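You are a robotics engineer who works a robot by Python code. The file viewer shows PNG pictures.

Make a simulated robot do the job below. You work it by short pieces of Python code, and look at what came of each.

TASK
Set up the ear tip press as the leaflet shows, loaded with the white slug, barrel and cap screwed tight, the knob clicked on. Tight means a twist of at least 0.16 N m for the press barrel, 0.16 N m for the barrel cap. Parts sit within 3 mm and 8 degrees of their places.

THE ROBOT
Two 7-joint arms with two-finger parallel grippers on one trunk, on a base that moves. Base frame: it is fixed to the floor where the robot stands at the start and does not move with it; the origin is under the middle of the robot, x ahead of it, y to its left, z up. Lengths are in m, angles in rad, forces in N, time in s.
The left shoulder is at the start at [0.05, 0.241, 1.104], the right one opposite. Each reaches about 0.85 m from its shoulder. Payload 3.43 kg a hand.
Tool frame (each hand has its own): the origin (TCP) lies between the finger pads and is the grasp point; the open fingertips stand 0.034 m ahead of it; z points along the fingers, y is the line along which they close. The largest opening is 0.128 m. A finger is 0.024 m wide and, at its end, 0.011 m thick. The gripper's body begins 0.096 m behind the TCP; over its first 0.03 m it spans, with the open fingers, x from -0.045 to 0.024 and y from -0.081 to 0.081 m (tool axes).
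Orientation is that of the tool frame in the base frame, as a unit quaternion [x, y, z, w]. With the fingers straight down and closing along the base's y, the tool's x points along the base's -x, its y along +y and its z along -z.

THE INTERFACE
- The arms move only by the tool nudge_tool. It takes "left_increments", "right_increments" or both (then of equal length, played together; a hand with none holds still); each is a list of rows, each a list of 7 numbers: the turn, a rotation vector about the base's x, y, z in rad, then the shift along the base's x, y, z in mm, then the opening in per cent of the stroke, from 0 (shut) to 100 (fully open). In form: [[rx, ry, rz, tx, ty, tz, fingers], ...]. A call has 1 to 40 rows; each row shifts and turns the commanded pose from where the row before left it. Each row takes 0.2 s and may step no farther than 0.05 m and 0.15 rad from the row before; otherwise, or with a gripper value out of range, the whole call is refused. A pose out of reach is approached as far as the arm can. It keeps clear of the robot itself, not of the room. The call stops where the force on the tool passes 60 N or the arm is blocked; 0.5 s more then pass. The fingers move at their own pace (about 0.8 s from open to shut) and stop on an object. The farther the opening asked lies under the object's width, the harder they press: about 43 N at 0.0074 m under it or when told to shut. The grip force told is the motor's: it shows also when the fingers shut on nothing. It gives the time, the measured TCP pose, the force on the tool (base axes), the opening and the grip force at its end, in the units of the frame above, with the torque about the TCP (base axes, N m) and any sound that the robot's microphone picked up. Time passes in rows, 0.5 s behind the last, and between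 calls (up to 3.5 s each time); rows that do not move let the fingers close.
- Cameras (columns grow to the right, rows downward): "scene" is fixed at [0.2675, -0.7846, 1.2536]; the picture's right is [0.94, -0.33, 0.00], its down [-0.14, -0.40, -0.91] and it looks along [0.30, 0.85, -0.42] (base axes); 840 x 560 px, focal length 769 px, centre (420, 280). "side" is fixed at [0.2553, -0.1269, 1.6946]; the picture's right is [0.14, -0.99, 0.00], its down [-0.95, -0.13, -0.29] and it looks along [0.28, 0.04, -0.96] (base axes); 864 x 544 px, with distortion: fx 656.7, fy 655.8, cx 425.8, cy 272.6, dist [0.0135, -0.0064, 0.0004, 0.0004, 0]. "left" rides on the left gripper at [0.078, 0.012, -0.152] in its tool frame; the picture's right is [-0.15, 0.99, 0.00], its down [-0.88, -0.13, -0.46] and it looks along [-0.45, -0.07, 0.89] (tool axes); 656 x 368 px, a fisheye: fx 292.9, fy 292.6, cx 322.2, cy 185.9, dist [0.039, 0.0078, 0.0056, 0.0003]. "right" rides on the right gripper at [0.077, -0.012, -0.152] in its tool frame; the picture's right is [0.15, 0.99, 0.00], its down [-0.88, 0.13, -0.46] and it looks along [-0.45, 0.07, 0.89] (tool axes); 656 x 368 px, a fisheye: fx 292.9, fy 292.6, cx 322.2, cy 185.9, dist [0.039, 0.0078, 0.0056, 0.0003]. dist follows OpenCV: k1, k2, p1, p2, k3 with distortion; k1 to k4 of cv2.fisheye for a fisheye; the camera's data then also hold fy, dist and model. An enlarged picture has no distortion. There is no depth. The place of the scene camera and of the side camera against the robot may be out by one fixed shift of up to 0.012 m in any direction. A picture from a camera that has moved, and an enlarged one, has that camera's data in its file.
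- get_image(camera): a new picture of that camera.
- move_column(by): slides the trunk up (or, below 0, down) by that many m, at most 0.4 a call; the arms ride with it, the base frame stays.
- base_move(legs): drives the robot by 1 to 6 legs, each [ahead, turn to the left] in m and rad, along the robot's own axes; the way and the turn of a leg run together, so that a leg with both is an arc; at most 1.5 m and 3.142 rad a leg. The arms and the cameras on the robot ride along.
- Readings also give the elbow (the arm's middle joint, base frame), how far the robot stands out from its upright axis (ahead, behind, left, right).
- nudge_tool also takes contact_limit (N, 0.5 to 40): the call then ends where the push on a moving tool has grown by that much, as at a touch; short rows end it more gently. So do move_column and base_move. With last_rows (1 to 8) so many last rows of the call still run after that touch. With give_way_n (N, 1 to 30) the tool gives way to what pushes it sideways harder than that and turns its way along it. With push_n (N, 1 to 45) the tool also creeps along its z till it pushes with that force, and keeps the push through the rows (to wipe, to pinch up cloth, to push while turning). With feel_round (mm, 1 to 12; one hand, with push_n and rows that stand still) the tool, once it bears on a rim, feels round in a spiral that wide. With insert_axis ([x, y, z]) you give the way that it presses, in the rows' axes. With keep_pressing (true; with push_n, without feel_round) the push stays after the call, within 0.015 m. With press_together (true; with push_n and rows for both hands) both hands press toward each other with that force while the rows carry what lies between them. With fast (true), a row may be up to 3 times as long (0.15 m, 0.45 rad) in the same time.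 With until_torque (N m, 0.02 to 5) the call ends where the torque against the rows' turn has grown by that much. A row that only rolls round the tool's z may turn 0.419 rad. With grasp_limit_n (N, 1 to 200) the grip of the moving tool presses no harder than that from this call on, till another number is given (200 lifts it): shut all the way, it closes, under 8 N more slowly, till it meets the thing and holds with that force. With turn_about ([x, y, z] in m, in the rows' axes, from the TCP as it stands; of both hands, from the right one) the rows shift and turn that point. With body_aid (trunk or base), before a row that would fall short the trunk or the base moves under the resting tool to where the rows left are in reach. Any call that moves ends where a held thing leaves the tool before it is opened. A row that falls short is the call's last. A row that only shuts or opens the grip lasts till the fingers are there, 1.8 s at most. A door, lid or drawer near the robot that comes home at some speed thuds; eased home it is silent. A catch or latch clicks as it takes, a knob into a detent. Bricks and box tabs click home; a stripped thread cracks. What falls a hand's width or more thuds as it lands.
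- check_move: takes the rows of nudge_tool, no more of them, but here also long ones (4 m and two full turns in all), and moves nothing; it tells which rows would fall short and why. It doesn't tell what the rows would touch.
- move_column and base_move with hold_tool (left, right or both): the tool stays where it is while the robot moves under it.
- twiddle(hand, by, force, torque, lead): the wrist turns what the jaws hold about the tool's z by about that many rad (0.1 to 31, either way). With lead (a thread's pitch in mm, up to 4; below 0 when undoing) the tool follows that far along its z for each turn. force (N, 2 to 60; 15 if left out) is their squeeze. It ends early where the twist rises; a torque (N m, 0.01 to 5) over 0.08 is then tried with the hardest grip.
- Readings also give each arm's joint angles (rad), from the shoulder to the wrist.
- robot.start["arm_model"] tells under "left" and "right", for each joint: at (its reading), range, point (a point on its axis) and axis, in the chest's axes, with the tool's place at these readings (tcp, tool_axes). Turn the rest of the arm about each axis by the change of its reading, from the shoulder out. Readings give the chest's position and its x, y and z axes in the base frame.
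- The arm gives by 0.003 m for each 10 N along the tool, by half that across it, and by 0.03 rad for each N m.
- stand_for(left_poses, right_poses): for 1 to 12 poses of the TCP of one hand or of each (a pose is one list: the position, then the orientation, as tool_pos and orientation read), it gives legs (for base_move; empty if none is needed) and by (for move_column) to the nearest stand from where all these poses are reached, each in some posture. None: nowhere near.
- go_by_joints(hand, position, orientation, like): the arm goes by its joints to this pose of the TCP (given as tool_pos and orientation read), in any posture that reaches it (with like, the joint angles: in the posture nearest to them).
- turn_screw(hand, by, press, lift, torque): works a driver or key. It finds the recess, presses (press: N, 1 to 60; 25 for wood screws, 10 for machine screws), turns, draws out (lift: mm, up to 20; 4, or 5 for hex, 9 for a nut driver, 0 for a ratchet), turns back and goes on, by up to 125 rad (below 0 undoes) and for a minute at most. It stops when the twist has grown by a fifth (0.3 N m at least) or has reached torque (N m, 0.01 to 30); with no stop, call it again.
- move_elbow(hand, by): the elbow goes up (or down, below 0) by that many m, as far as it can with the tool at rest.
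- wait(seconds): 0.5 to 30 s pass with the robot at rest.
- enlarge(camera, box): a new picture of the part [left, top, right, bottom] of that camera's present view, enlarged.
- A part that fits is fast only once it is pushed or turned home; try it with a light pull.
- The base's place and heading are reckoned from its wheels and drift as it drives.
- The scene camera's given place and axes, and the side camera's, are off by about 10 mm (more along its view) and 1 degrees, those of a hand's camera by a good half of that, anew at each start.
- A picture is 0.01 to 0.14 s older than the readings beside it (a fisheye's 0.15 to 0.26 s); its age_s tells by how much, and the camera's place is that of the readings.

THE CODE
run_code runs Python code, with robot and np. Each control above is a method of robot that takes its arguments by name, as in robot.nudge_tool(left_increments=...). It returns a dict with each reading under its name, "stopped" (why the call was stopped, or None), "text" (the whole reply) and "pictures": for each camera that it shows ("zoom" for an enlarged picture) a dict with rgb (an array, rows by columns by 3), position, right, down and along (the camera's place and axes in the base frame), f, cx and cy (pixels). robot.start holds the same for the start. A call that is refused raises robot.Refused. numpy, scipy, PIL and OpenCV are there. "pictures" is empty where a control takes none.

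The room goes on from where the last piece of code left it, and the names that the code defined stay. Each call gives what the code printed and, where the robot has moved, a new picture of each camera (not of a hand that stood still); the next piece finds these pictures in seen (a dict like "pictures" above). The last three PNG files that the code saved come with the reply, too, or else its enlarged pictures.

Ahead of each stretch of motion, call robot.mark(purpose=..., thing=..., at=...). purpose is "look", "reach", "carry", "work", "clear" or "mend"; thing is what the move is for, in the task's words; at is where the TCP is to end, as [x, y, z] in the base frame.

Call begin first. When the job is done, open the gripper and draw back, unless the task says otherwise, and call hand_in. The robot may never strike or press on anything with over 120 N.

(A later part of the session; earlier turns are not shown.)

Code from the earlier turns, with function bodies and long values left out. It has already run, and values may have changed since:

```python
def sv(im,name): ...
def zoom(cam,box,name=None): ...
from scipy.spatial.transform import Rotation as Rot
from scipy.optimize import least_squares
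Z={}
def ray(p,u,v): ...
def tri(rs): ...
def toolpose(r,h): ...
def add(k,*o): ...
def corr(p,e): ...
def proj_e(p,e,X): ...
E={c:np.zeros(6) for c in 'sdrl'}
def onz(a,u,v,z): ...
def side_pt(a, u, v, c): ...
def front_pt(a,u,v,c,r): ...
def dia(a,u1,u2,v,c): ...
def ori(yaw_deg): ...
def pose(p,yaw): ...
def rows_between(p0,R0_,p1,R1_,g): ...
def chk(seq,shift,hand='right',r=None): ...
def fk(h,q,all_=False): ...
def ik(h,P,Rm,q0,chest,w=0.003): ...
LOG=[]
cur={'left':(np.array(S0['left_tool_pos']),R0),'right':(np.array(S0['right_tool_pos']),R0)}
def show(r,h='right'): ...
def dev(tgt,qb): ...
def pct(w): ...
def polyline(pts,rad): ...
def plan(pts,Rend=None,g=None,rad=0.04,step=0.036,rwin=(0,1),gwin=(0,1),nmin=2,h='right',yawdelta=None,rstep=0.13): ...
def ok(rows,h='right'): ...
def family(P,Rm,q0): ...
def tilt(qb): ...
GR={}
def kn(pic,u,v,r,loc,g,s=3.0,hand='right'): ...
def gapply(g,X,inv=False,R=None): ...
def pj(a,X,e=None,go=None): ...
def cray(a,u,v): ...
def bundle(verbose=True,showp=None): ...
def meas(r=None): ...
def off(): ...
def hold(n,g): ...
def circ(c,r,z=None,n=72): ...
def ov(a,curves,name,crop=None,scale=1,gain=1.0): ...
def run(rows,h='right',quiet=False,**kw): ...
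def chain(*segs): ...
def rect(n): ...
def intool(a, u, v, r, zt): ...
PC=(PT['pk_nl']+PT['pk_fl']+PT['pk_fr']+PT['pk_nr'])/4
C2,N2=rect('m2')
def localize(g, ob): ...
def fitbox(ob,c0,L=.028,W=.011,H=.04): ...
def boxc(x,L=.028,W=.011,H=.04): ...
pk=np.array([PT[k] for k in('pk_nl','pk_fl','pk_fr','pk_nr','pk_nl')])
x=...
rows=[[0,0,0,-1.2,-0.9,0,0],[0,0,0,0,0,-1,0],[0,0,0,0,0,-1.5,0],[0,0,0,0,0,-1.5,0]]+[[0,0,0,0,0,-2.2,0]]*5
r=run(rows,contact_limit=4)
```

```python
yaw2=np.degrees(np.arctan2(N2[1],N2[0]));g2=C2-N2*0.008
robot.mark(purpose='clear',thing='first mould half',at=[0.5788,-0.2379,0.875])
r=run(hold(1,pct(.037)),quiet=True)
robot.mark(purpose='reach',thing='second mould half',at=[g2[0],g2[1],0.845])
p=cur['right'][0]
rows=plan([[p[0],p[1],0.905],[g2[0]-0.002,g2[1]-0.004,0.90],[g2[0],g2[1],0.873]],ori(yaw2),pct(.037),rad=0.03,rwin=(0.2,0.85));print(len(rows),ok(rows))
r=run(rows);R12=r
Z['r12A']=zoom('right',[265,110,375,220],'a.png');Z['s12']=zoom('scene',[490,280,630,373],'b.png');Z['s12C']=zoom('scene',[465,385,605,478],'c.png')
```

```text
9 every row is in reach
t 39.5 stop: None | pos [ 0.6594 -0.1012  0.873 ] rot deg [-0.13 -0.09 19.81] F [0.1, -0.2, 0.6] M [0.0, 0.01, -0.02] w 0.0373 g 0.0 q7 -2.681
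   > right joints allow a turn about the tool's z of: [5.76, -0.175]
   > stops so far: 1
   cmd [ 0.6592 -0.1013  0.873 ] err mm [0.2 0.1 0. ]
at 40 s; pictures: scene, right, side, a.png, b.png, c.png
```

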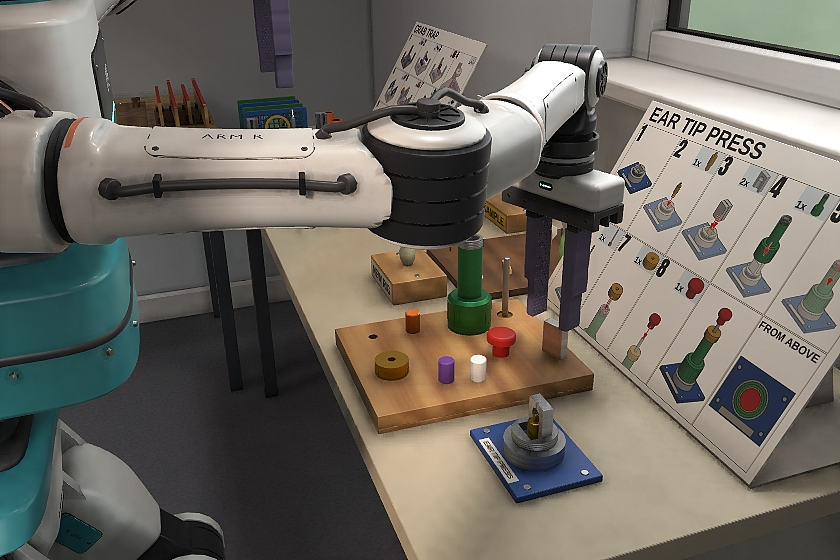

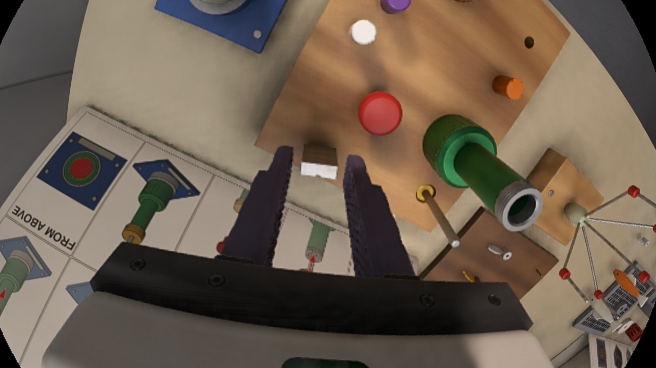

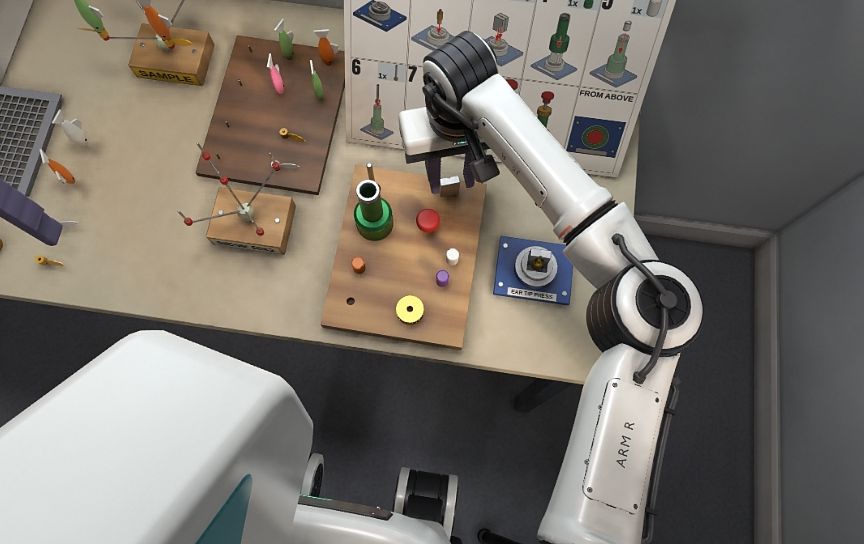

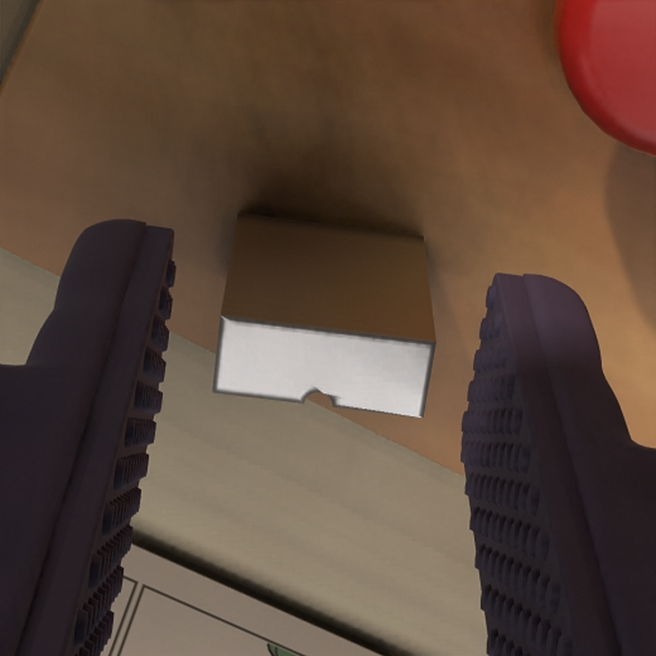

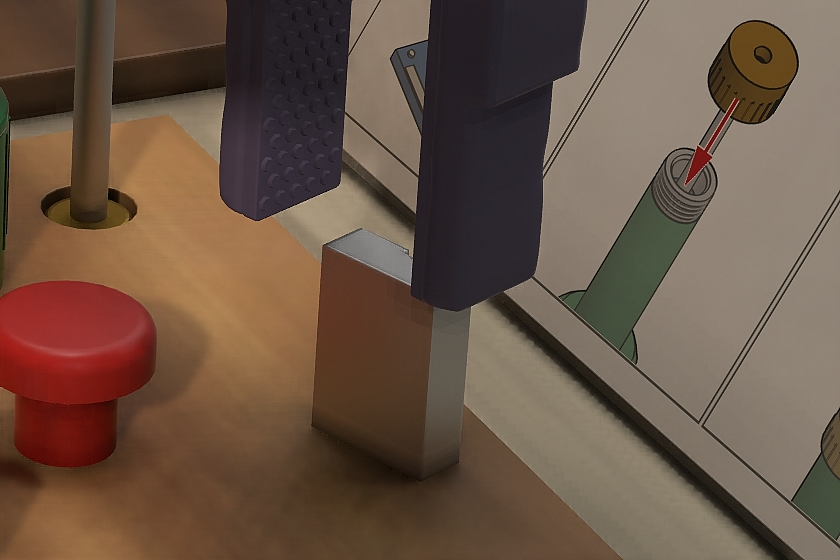

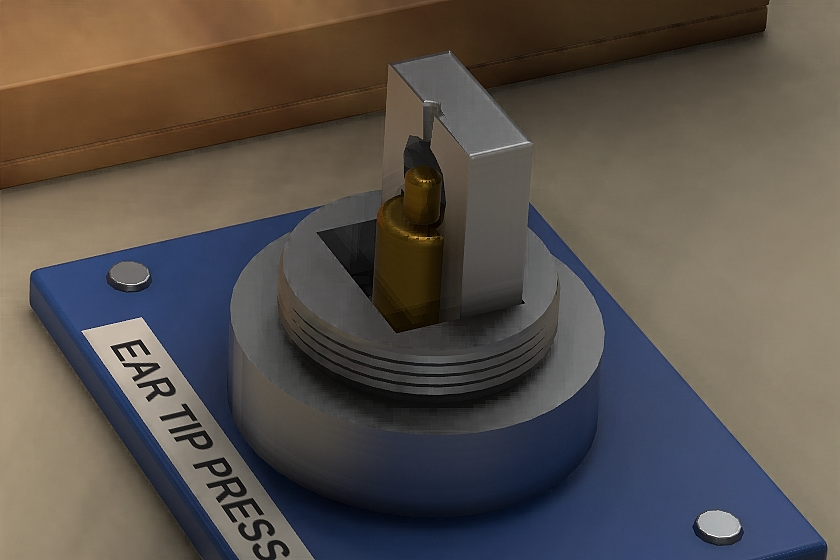

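```python
CAMT=np.array([77.3,-11.8,-151.6])/1000
def intool(a,u,v,r,zt):
    p=Z[a];t,T=toolpose(r,'right');o,R=corr(p,E['r']);d=R@np.array([(u-p['cx'])/p['f'],(v-p['cy'])/p['f'],1.])
    o=(o-np.array(p['position']))@T+CAMT;d=d@T;return o+d*(zt-o[2])/d[2]
zt=0.873-0.8296
for u,v in ((222,315),(213,392),(423,418),(436,342)): print(intool('r12A',u,v,R12,zt)*1000)
print('tips',intool('r12A',174,229,R12,.034)*1000,intool('r12A',496,273,R12,.034)*1000,intool('r12A',463,430,R12,.034)*1000)
print('scene finger corners', [onz('s12',u,v,0.839) for u,v in ((258,221),(340,186))], [ (onz('s12',u,v,0.839)-C2)@N2 for u,v in ((258,221),(340,186))])
Z['d12']=zoom('side',[465,225,609,316],'a.png')
for u,v in ((388,65),(451,51),(533,143),(470,157)): print(((onz('s12C',u,v,0.8316)-PC)*1000).round(1))
```

```text
[ -2.649  -11.9522  43.4   ]
[-13.6411 -11.9051  43.4   ]
[-13.464   15.9741  43.4   ]
[-2.4534 15.833  43.4   ]
tips [ 11.4745 -18.721   34.    ] [11.4461 20.3059 34.    ] [-9.9572 20.0819 34.    ]
scene finger corners [array([ 0.6411, -0.0903,  0.839 ]), array([ 0.6624, -0.0827,  0.839 ])] [np.float64(-0.021324444479379458), np.float64(0.0013283691417847613)]
[-0.3 13.9 30. ]
[11.  14.1 30. ]
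[ 11.1 -13.7  30. ]
[  0.1 -13.7  30. ]
at 40 s; pictures: a.png
```

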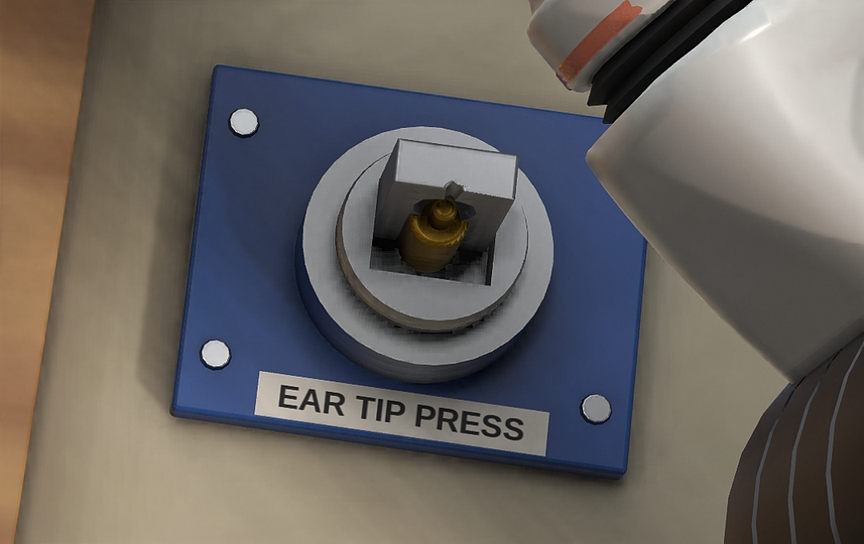

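```python
p=cur['right'][0];ty=np.array([-N2[1],N2[0],0])
tg=np.array([p[0],p[1],0.8445])+ty*0.0008
robot.mark(purpose='reach',thing='second mould half',at=tg.tolist())
rows=plan([tg],None,pct(.035),step=0.013,nmin=3)
r=run(rows+hold(1,0),grasp_limit_n=25);R13=r
Z['r13A']=zoom('right',[270,120,370,220],'a.png');Z['s13']=zoom('scene',[490,280,630,373],'b.png')
```

```text
t 41.2 stop: None | pos [ 0.6593 -0.1011  0.8445] rot deg [ 0.   0.  19.7] F [0.0, 0.9, 0.5] M [0.01, -0.02, 0.0] w 0.0275 g 17.9 q7 -2.686
   > right joints allow a turn about the tool's z of: [5.76, -0.175]
   > stops so far: 1
   cmd [ 0.659  -0.1006  0.8445] err mm [ 0.3 -0.5  0. ]
at 41 s; pictures: scene, right, side, a.png, b.png
```

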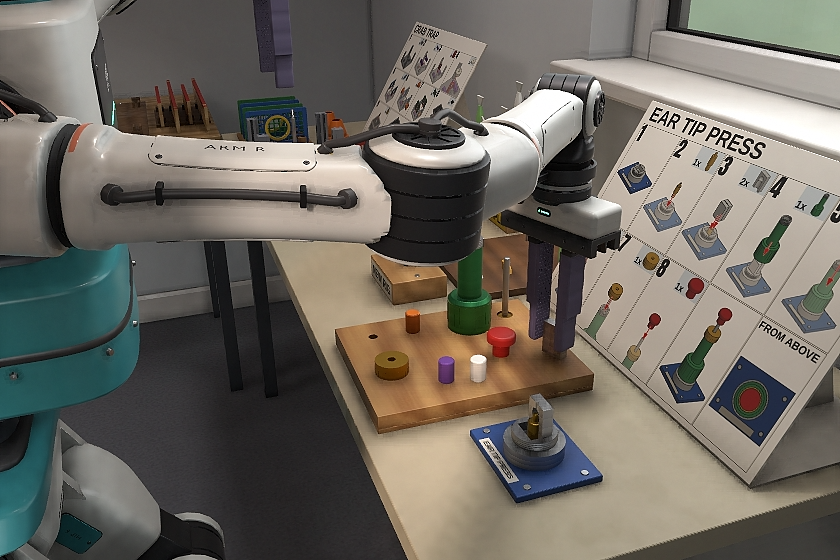

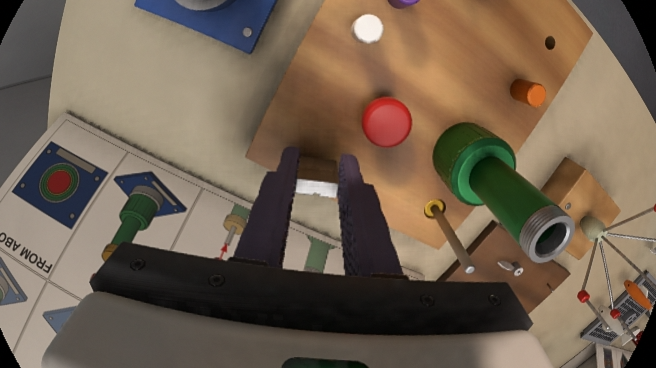

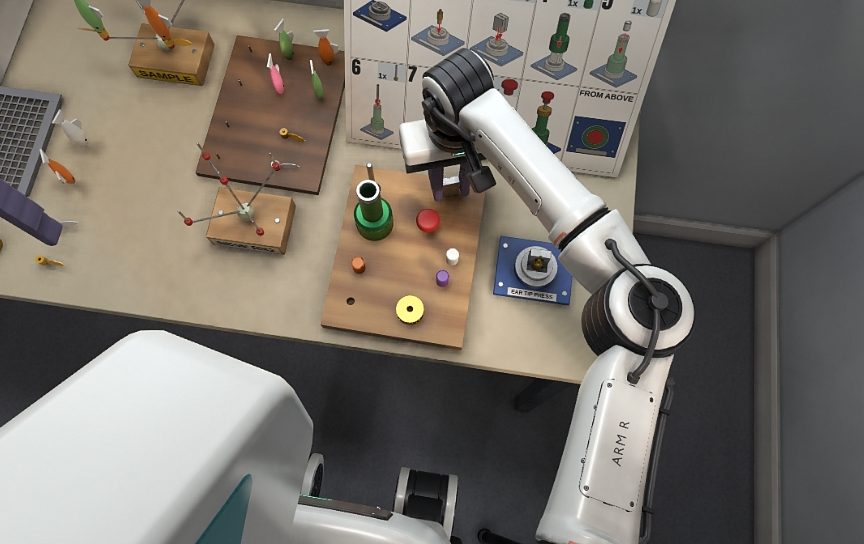

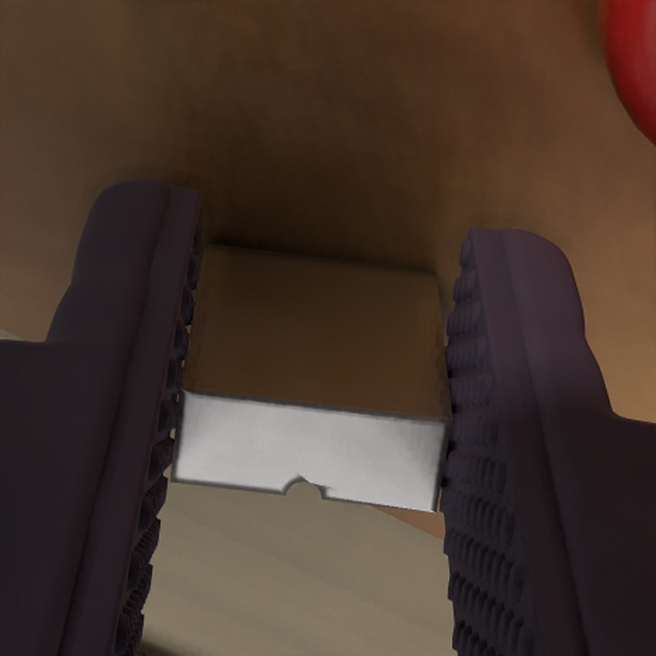

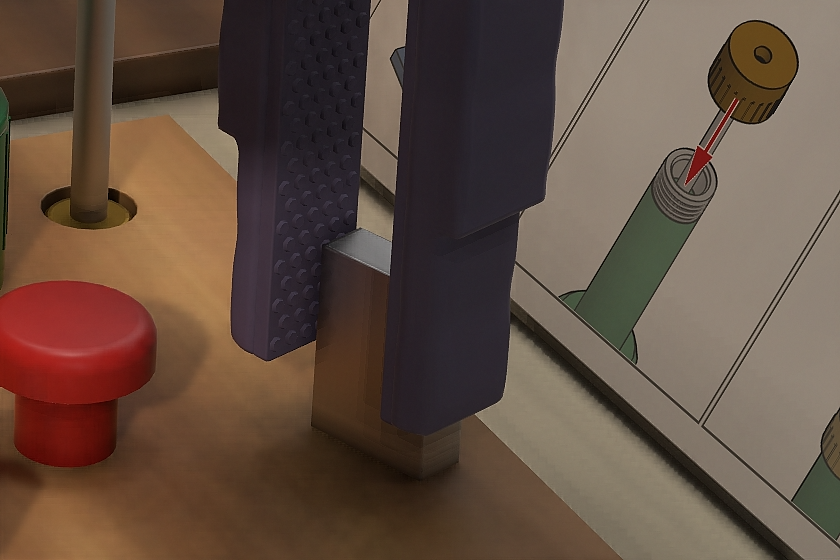

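```python
for u,v in ((182,388),(171,481),(438,513),(448,420)): print(intool('r13A',u,v,R13,0.0149)*1000)
p=cur['right'][0]
tg=np.array([0.5550,-0.2379,0.869])
robot.mark(purpose='carry',thing='second mould half',at=[0.5572,-0.2379,0.8465])
rows=plan([[p[0]-0.002,p[1]-0.003,0.908],[tg[0]-0.004,tg[1]+0.003,0.908],tg],ori(0),0,rad=0.025,rwin=(0.15,0.8));print(len(rows),ok(rows))
r=run(rows);R14=r
Z['r14A']=zoom('right',[265,110,375,220],'a.png');Z['s14']=zoom('scene',[465,375,605,468],'b.png');Z['d14']=zoom('side',[465,225,609,316],'c.png')
```

```text
[ -2.7523 -13.6069  14.9   ]
[-13.6825 -13.6056  14.9   ]
[-13.4333  14.7349  14.9   ]
[-2.4305 13.9155 14.9   ]
11 every row is in reach
t 43.7 stop: None | pos [ 0.5542 -0.2369  0.869 ] rot deg [-0.11  0.23  0.11] F [0.3, 0.2, -0.4] M [0.03, -0.03, -0.01] w 0.0272 g 25.3 q7 -2.244
   > right joints allow a turn about the tool's z of: [5.236, -0.698]
   > stops so far: 1
   cmd [ 0.555  -0.2379  0.869 ] err mm [-0.8  1.   0. ]
at 44 s; pictures: scene, right, side, a.png, b.png, c.png
```

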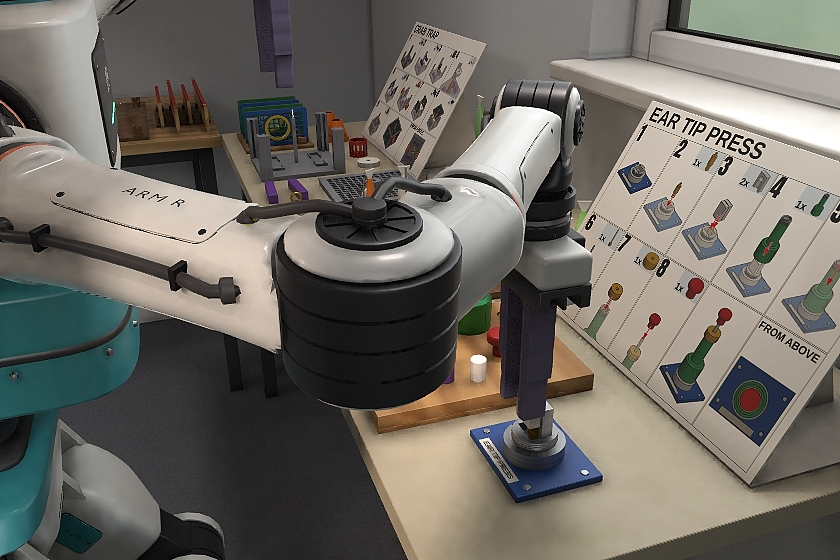

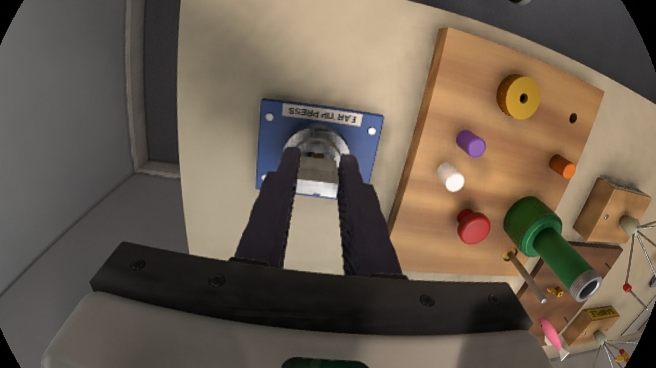

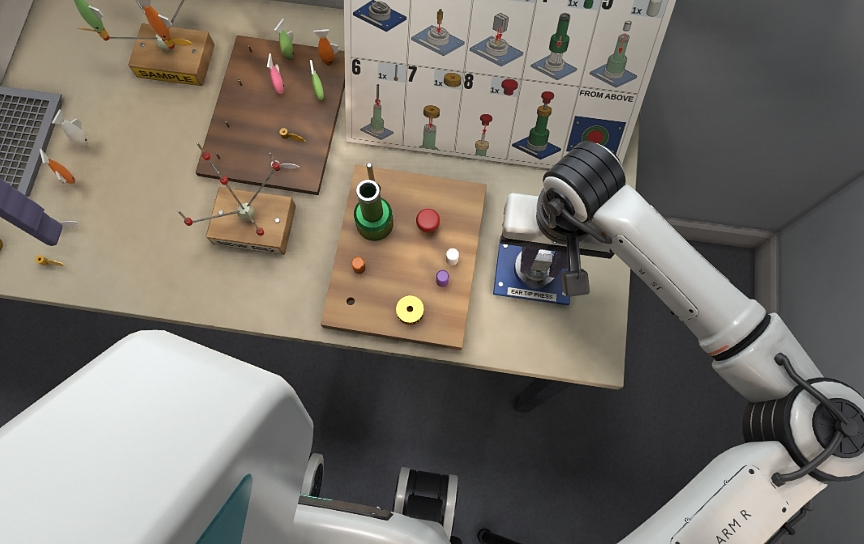

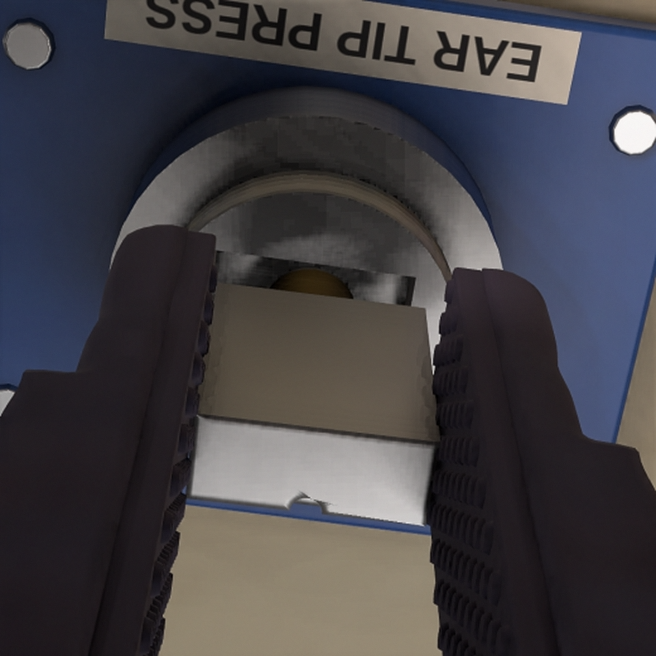

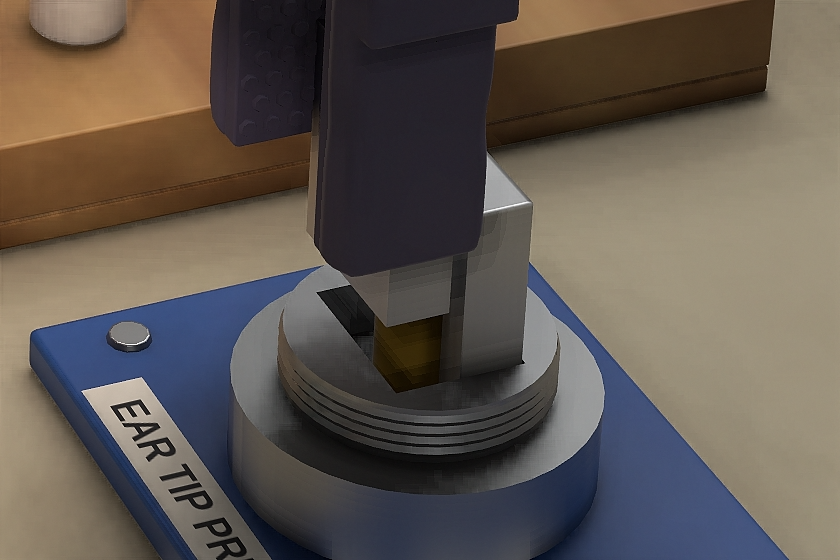

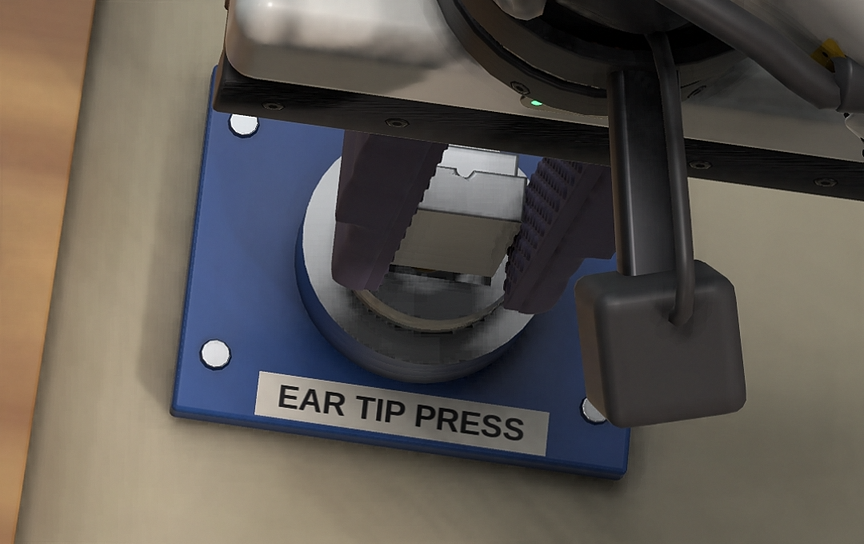

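```python
GR['r14A']='14'
localize('14',[('sc_nr','r14A',27,45),('sc_nl','r14A',635,131),('pk_nl','r14A',416,277)])
x=fitbox([('r14A',(-1,1,0),425,309),('r14A',(-1,-1,1),198,414),('r14A',(1,-1,1),188,497),('r14A',(1,1,1),430,526),('r14A',(-1,1,1),439,442),
 ('s14',(-1,-1,0),386,326),('s14',(1,-1,0),449,312),('s14',(-1,1,0),309,232),('d14',(-1,-1,0),492,277),('d14',(1,-1,1),527,178),('d14',(-1,-1,1),523,221)],PC+[-.0075,0,.012])
ov('r14A',boxc(x)+[pk],'a.png',(160,220,480,540),2,1.5);ov('s14',boxc(x)+[pk],'b.png',(280,120,560,410),2,1.5)
```

```text
loc 14 [ 1.5034 -0.31    2.7313 -0.1827 -0.4716 -0.2304] max res px 0.8
bottom centre [ 0.5631 -0.2378  0.8135] rel PC mm [-7.53  1.03 11.9 ] rot deg [-0.47  2.77 -0.08] res [ 0.4 -9.6  0.5 -0.8  0.8 -2.2 -5.7 -1.8  1.4  2.1  0.6 -0.8  0.3  1.8  0.2 -2.2  1.  -1.9  1.3 -9.7  1.1 -7.6]
at 44 s; pictures: a.png, b.png
```

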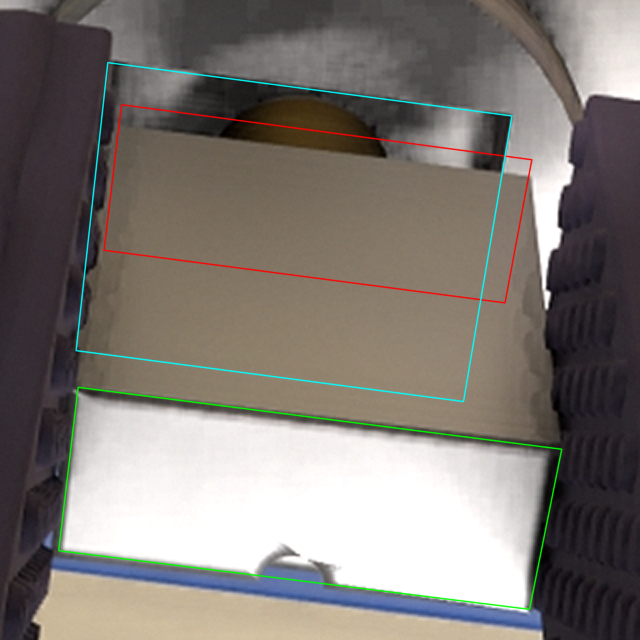

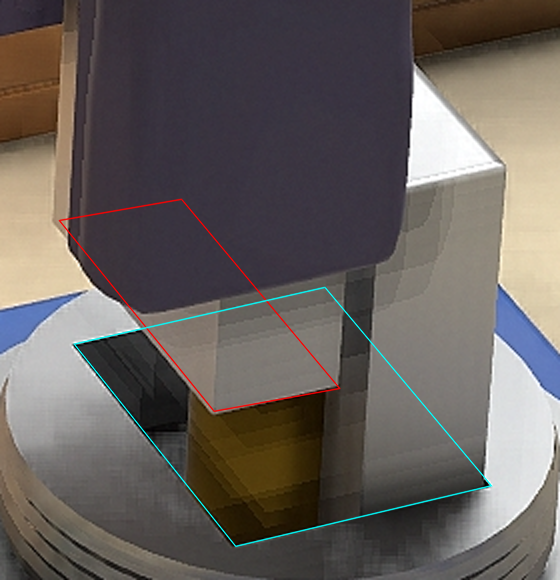

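```python
Z['r14B']=zoom('right',[245,85,395,215],'c.png');GR['r14B']='14'
def fitbox(ob,c0,L=.028,W=.011,H=.04,pr=0.004):
    def f(x):
        R=Rot.from_rotvec(x[3:]).as_matrix()
        return np.concatenate([pj(a,x[:3]+R@np.array([sx*W/2,sy*L/2,sz*H]))-[u,v] for a,(sx,sy,sz),u,v in ob]+[x[3:]/pr])
    s=least_squares(f,np.r_[c0,0,0,0],x_scale=.001);print('bottom centre',s.x[:3],'rel PC mm',((s.x[:3]-PC)*1000).round(2),'rot deg',np.degrees(s.x[3:]).round(2),'res',s.fun.round(1));return s.x
x=fitbox([('s14',(-1,-1,0),386,326),('s14',(1,-1,0),449,312),('s14',(-1,1,0),309,232),('d14',(-1,-1,0),492,277),('d14',(1,-1,1),527,178),('d14',(-1,-1,1),523,221)],PC+[-.0075,0,.012])
ov('s14',boxc(x)+[pk],'b.png',(280,120,560,410),2,1.5);ov('d14',boxc(x)+[pk],'a.png',(350,130,560,310),4,1.3)
```

```text
bottom centre [ 0.5631 -0.2376  0.8134] rel PC mm [-7.57  1.2  11.8 ] rot deg [-0.22 -0.06 -0.03] res [-0.2  0.9 -0.2  0.6 -0.6 -1.1 -0.  -1.3  0.6 -1.6 -0.   1.4 -1.  -0.2 -0.1]
at 44 s; pictures: c.png, b.png, a.png
```

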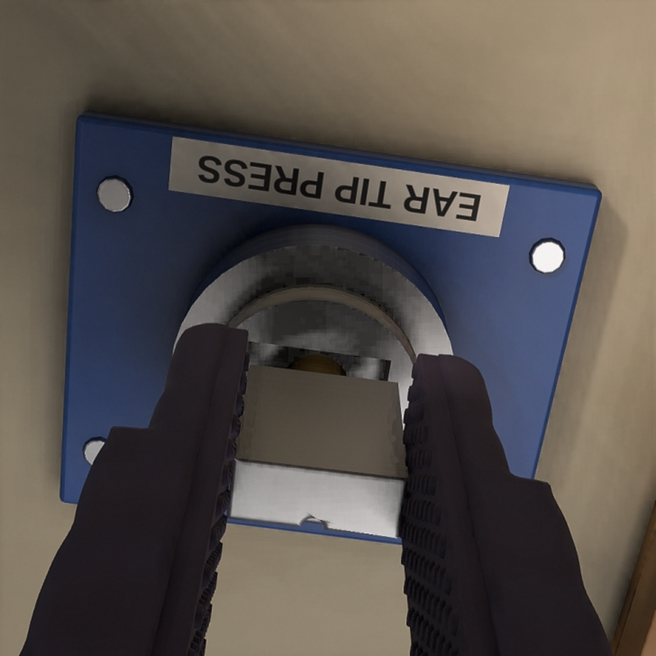

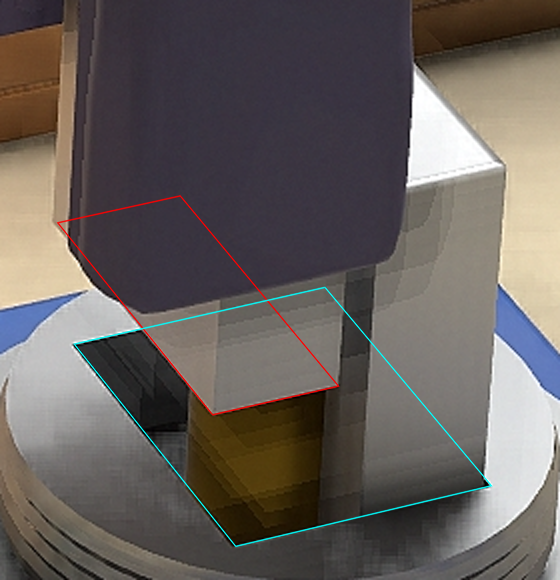

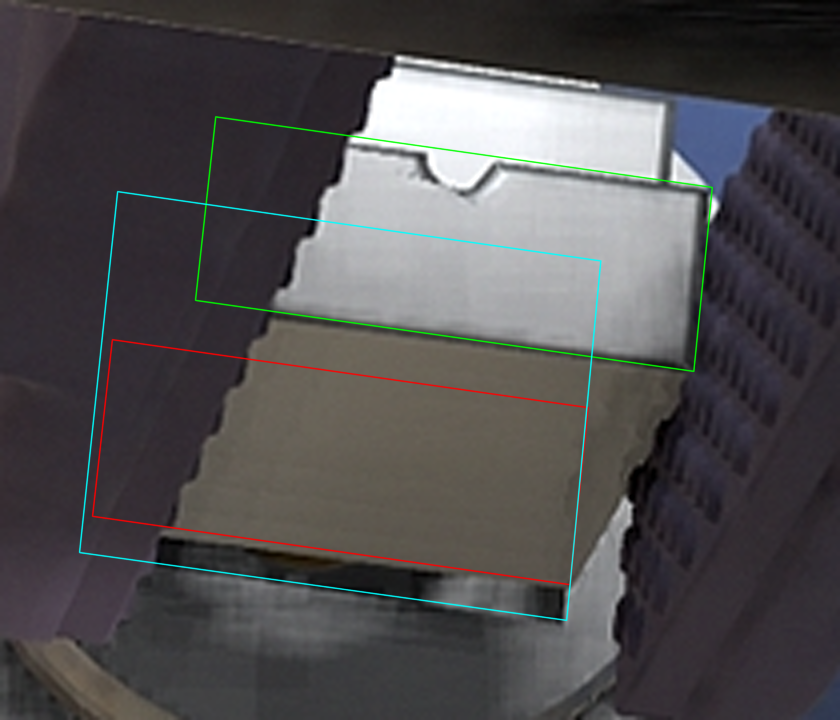

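```python
robot.mark(purpose='carry',thing='second mould half',at=[0.5570,-0.2387,0.8465])
rows=[[0,0,0,1.2,-0.8,-0.5,0],[0,0,0,0.8,0,-2,0],[0,0,0,0,0,-3.5,0],[0,0,0,0,0,-3.5,0],[0,0,0,0,0,-1.5,0],[0,0,0,0,0,-1.5,0]]+[[0,0,0,0,0,-2.2,0]]*6
r=run(rows,contact_limit=4);R15=r
Z['r15A']=zoom('right',[265,110,375,220],'a.png');Z['s15']=zoom('scene',[465,375,605,468],'b.png');Z['d15']=zoom('side',[465,225,609,316],'c.png')
```

```text
t 45.0 stop: stopped in row 4 (right hand): the force on the tool changed by as much as was asked; the commanded pose now lies on the row's line, as far along as the tool got | pos [ 0.5571 -0.2411  0.8652] rot deg [-0.11  0.34 -0.  ] F [0.2, -0.5, 0.1] M [-0.02, 0.02, -0.03] w 0.0272 g 24.8 q7 -2.255
   > right joints allow a turn about the tool's z of: [5.236, -0.698]
   > stops so far: 1
   > stopped in row 4 (right hand): the force on the tool changed by as much as was asked; the commanded pose now lies on the row's line, as far along as the tool got
   cmd [ 0.557  -0.2387  0.8652] err mm [ 0.1 -2.4  0. ]
at 45 s; pictures: scene, side, a.png, b.png, c.png
```

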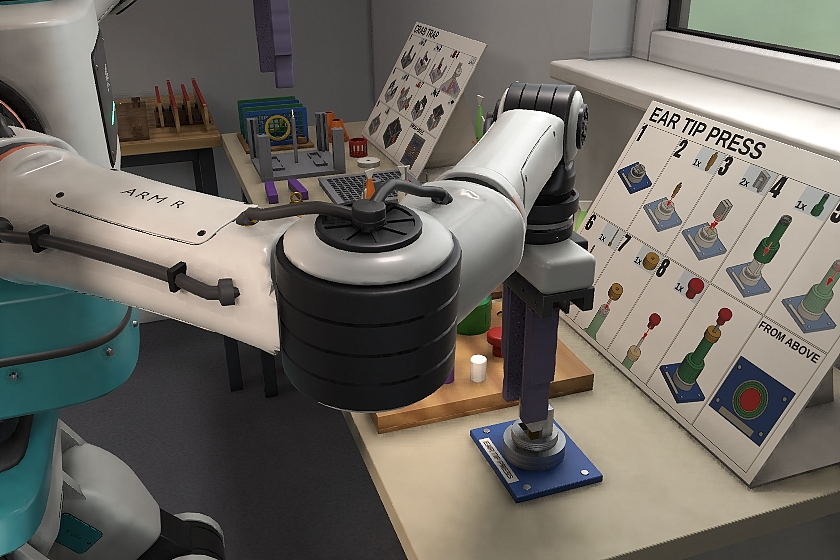

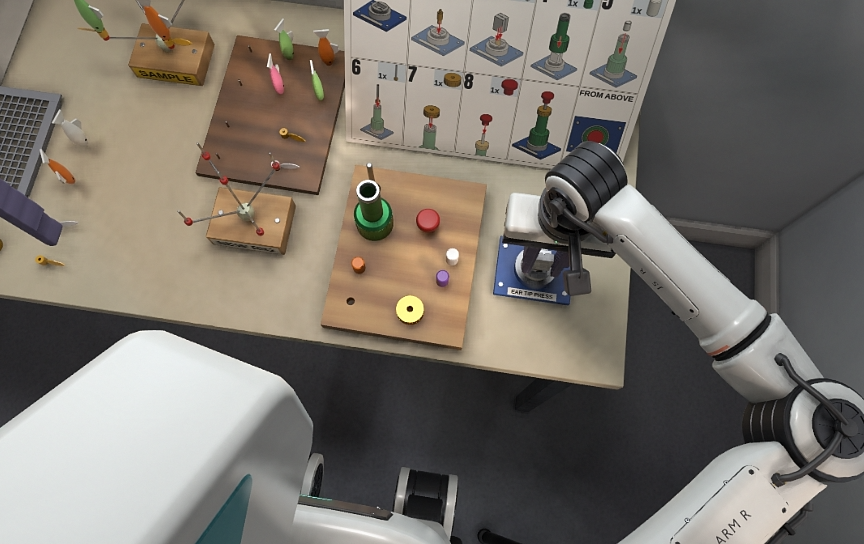

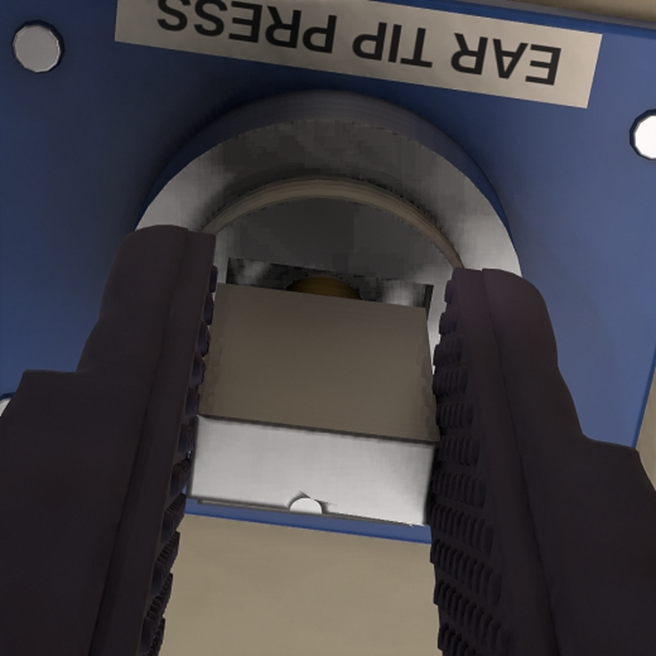

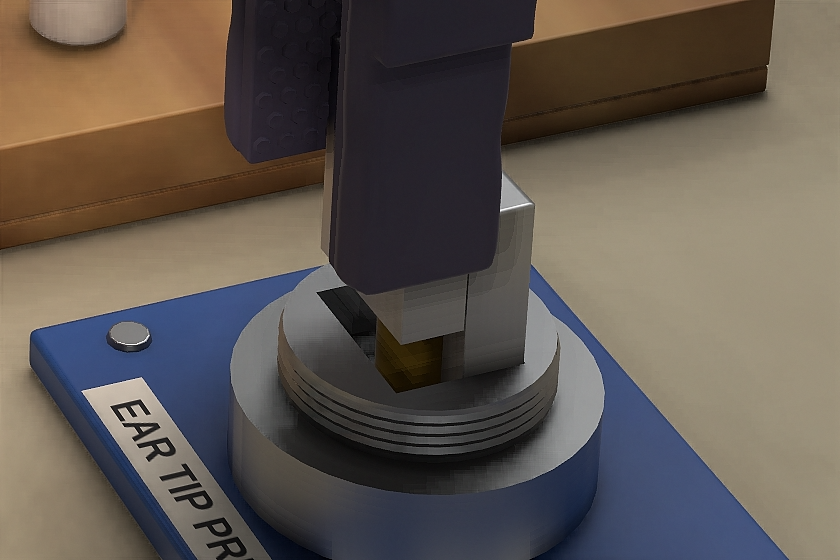

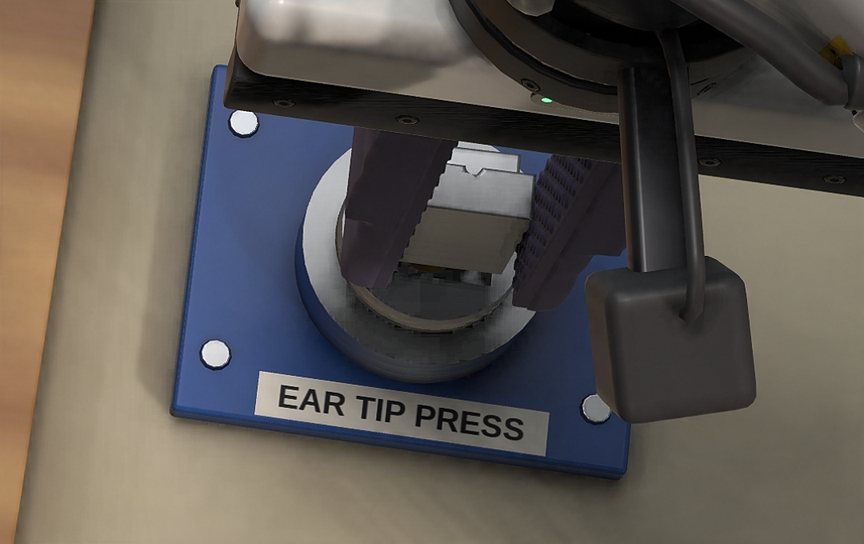

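```python
x=fitbox([('s15',(-1,-1,0),402,344),('s15',(1,-1,0),464,330),('s15',(-1,1,0),322,249),('d15',(-1,-1,0),502,274),('d15',(1,-1,1),535,176),('d15',(-1,-1,1),530,220)],PC+[-.0075,0,.012])
ov('s15',boxc(x)+[pk],'b.png',(280,120,560,410),2,1.5);ov('d15',boxc(x)+[pk],'a.png',(350,130,560,310),4,1.3)
for r in LOG[-8:]: print(r['right_joint angles'],r['chest position'])
```

```text
bottom centre [ 0.5646 -0.2399  0.8111] rel PC mm [-5.99 -1.04  9.5 ] rot deg [-0.37 -0.17  0.1 ] res [-1.2  0.7 -0.3  0.2  0.5 -0.5 -1.5 -0.5  0.7 -1.5  1.3  0.4 -1.6 -0.7  0.5]
[1.466, 0.799, -1.431, 1.648, -1.641, 1.642, -2.3] [0.0826, 0.0001, 1.1054]
[1.45, 0.787, -1.438, 1.637, -1.655, 1.625, -2.299] [0.0826, 0.0001, 1.1054]
[1.428, 0.791, -1.447, 1.639, -1.67, 1.602, -2.3] [0.0825, 0.0001, 1.1054]
[1.428, 0.791, -1.447, 1.639, -1.67, 1.602, -2.3] [0.0825, 0.0001, 1.1054]
[1.515, 0.269, -1.452, 1.08, -1.67, 1.635, -2.681] [0.0825, 0.0001, 1.1054]
[1.471, 0.262, -1.471, 1.068, -1.691, 1.59, -2.686] [0.0825, 0.0001, 1.1054]
[1.447, 0.838, -1.41, 1.744, -1.639, 1.656, -2.244] [0.0825, -0.0, 1.1054]
[1.443, 0.838, -1.412, 1.735, -1.642, 1.653, -2.255] [0.0825, 0.0001, 1.1054]
at 45 s; pictures: b.png, a.png
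```

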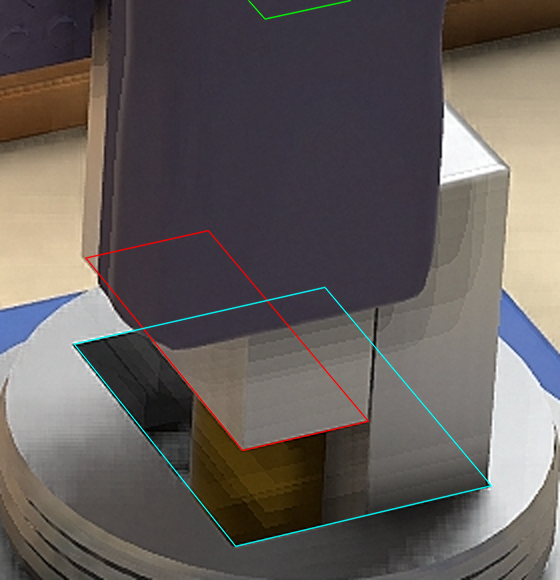

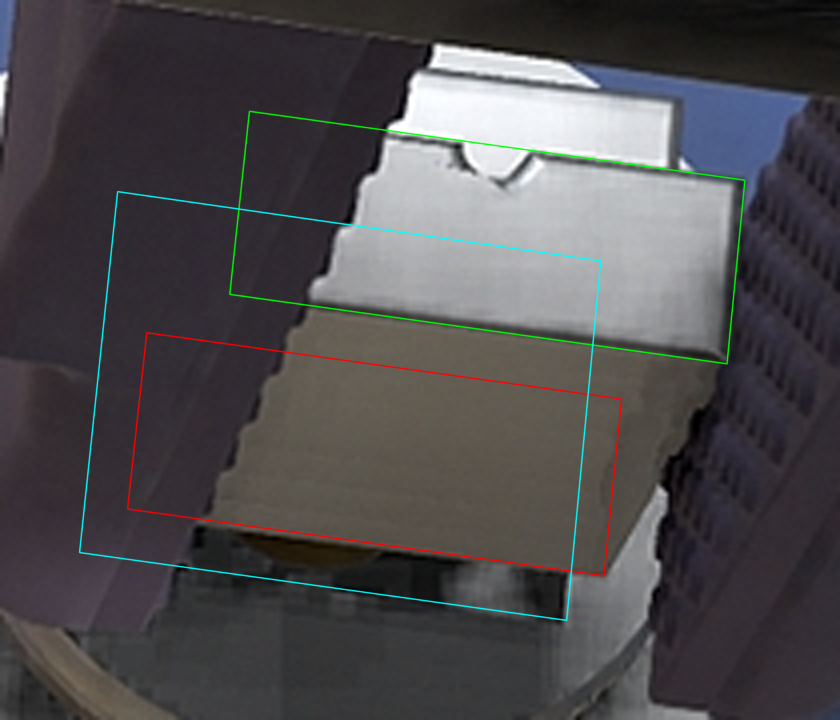

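```python
robot.mark(purpose='carry',thing='second mould half',at=[0.5575,-0.2376,0.8465])
rows=[[0,0,0,0.5,1.15,0,0],[0,0,0,0,0,-1,0],[0,0,0,0,0,-2.5,0],[0,0,0,0,0,-3.5,0],[0,0,0,0,0,-1.5,0],[0,0,0,0,0,-1.5,0]]+[[0,0,0,0,0,-2.2,0]]*5
r=run(rows,contact_limit=4);R16=r;print(r['right_joint angles'])
Z['r16A']=zoom('right',[265,110,375,220],'a.png');Z['s16']=zoom('scene',[465,375,605,468],'b.png');Z['d16']=zoom('side',[465,225,609,316],'c.png')
```

```text
t 47.4 stop: None | pos [ 0.5564 -0.2378  0.8464] rot deg [ 0.11 -0.11 -0.11] F [0.4, -0.8, 2.3] M [-0.08, -0.02, 0.01] w 0.0272 g 24.7 q7 -2.251
   > right joints allow a turn about the tool's z of: [5.236, -0.698]
   > stops so far: 1
   cmd [ 0.5575 -0.2375  0.8442] err mm [-1.1 -0.3  2.2]
[1.407, 0.84, -1.426, 1.737, -1.676, 1.609, -2.251]
at 47 s; pictures: scene, right, side, a.png, b.png, c.png
```

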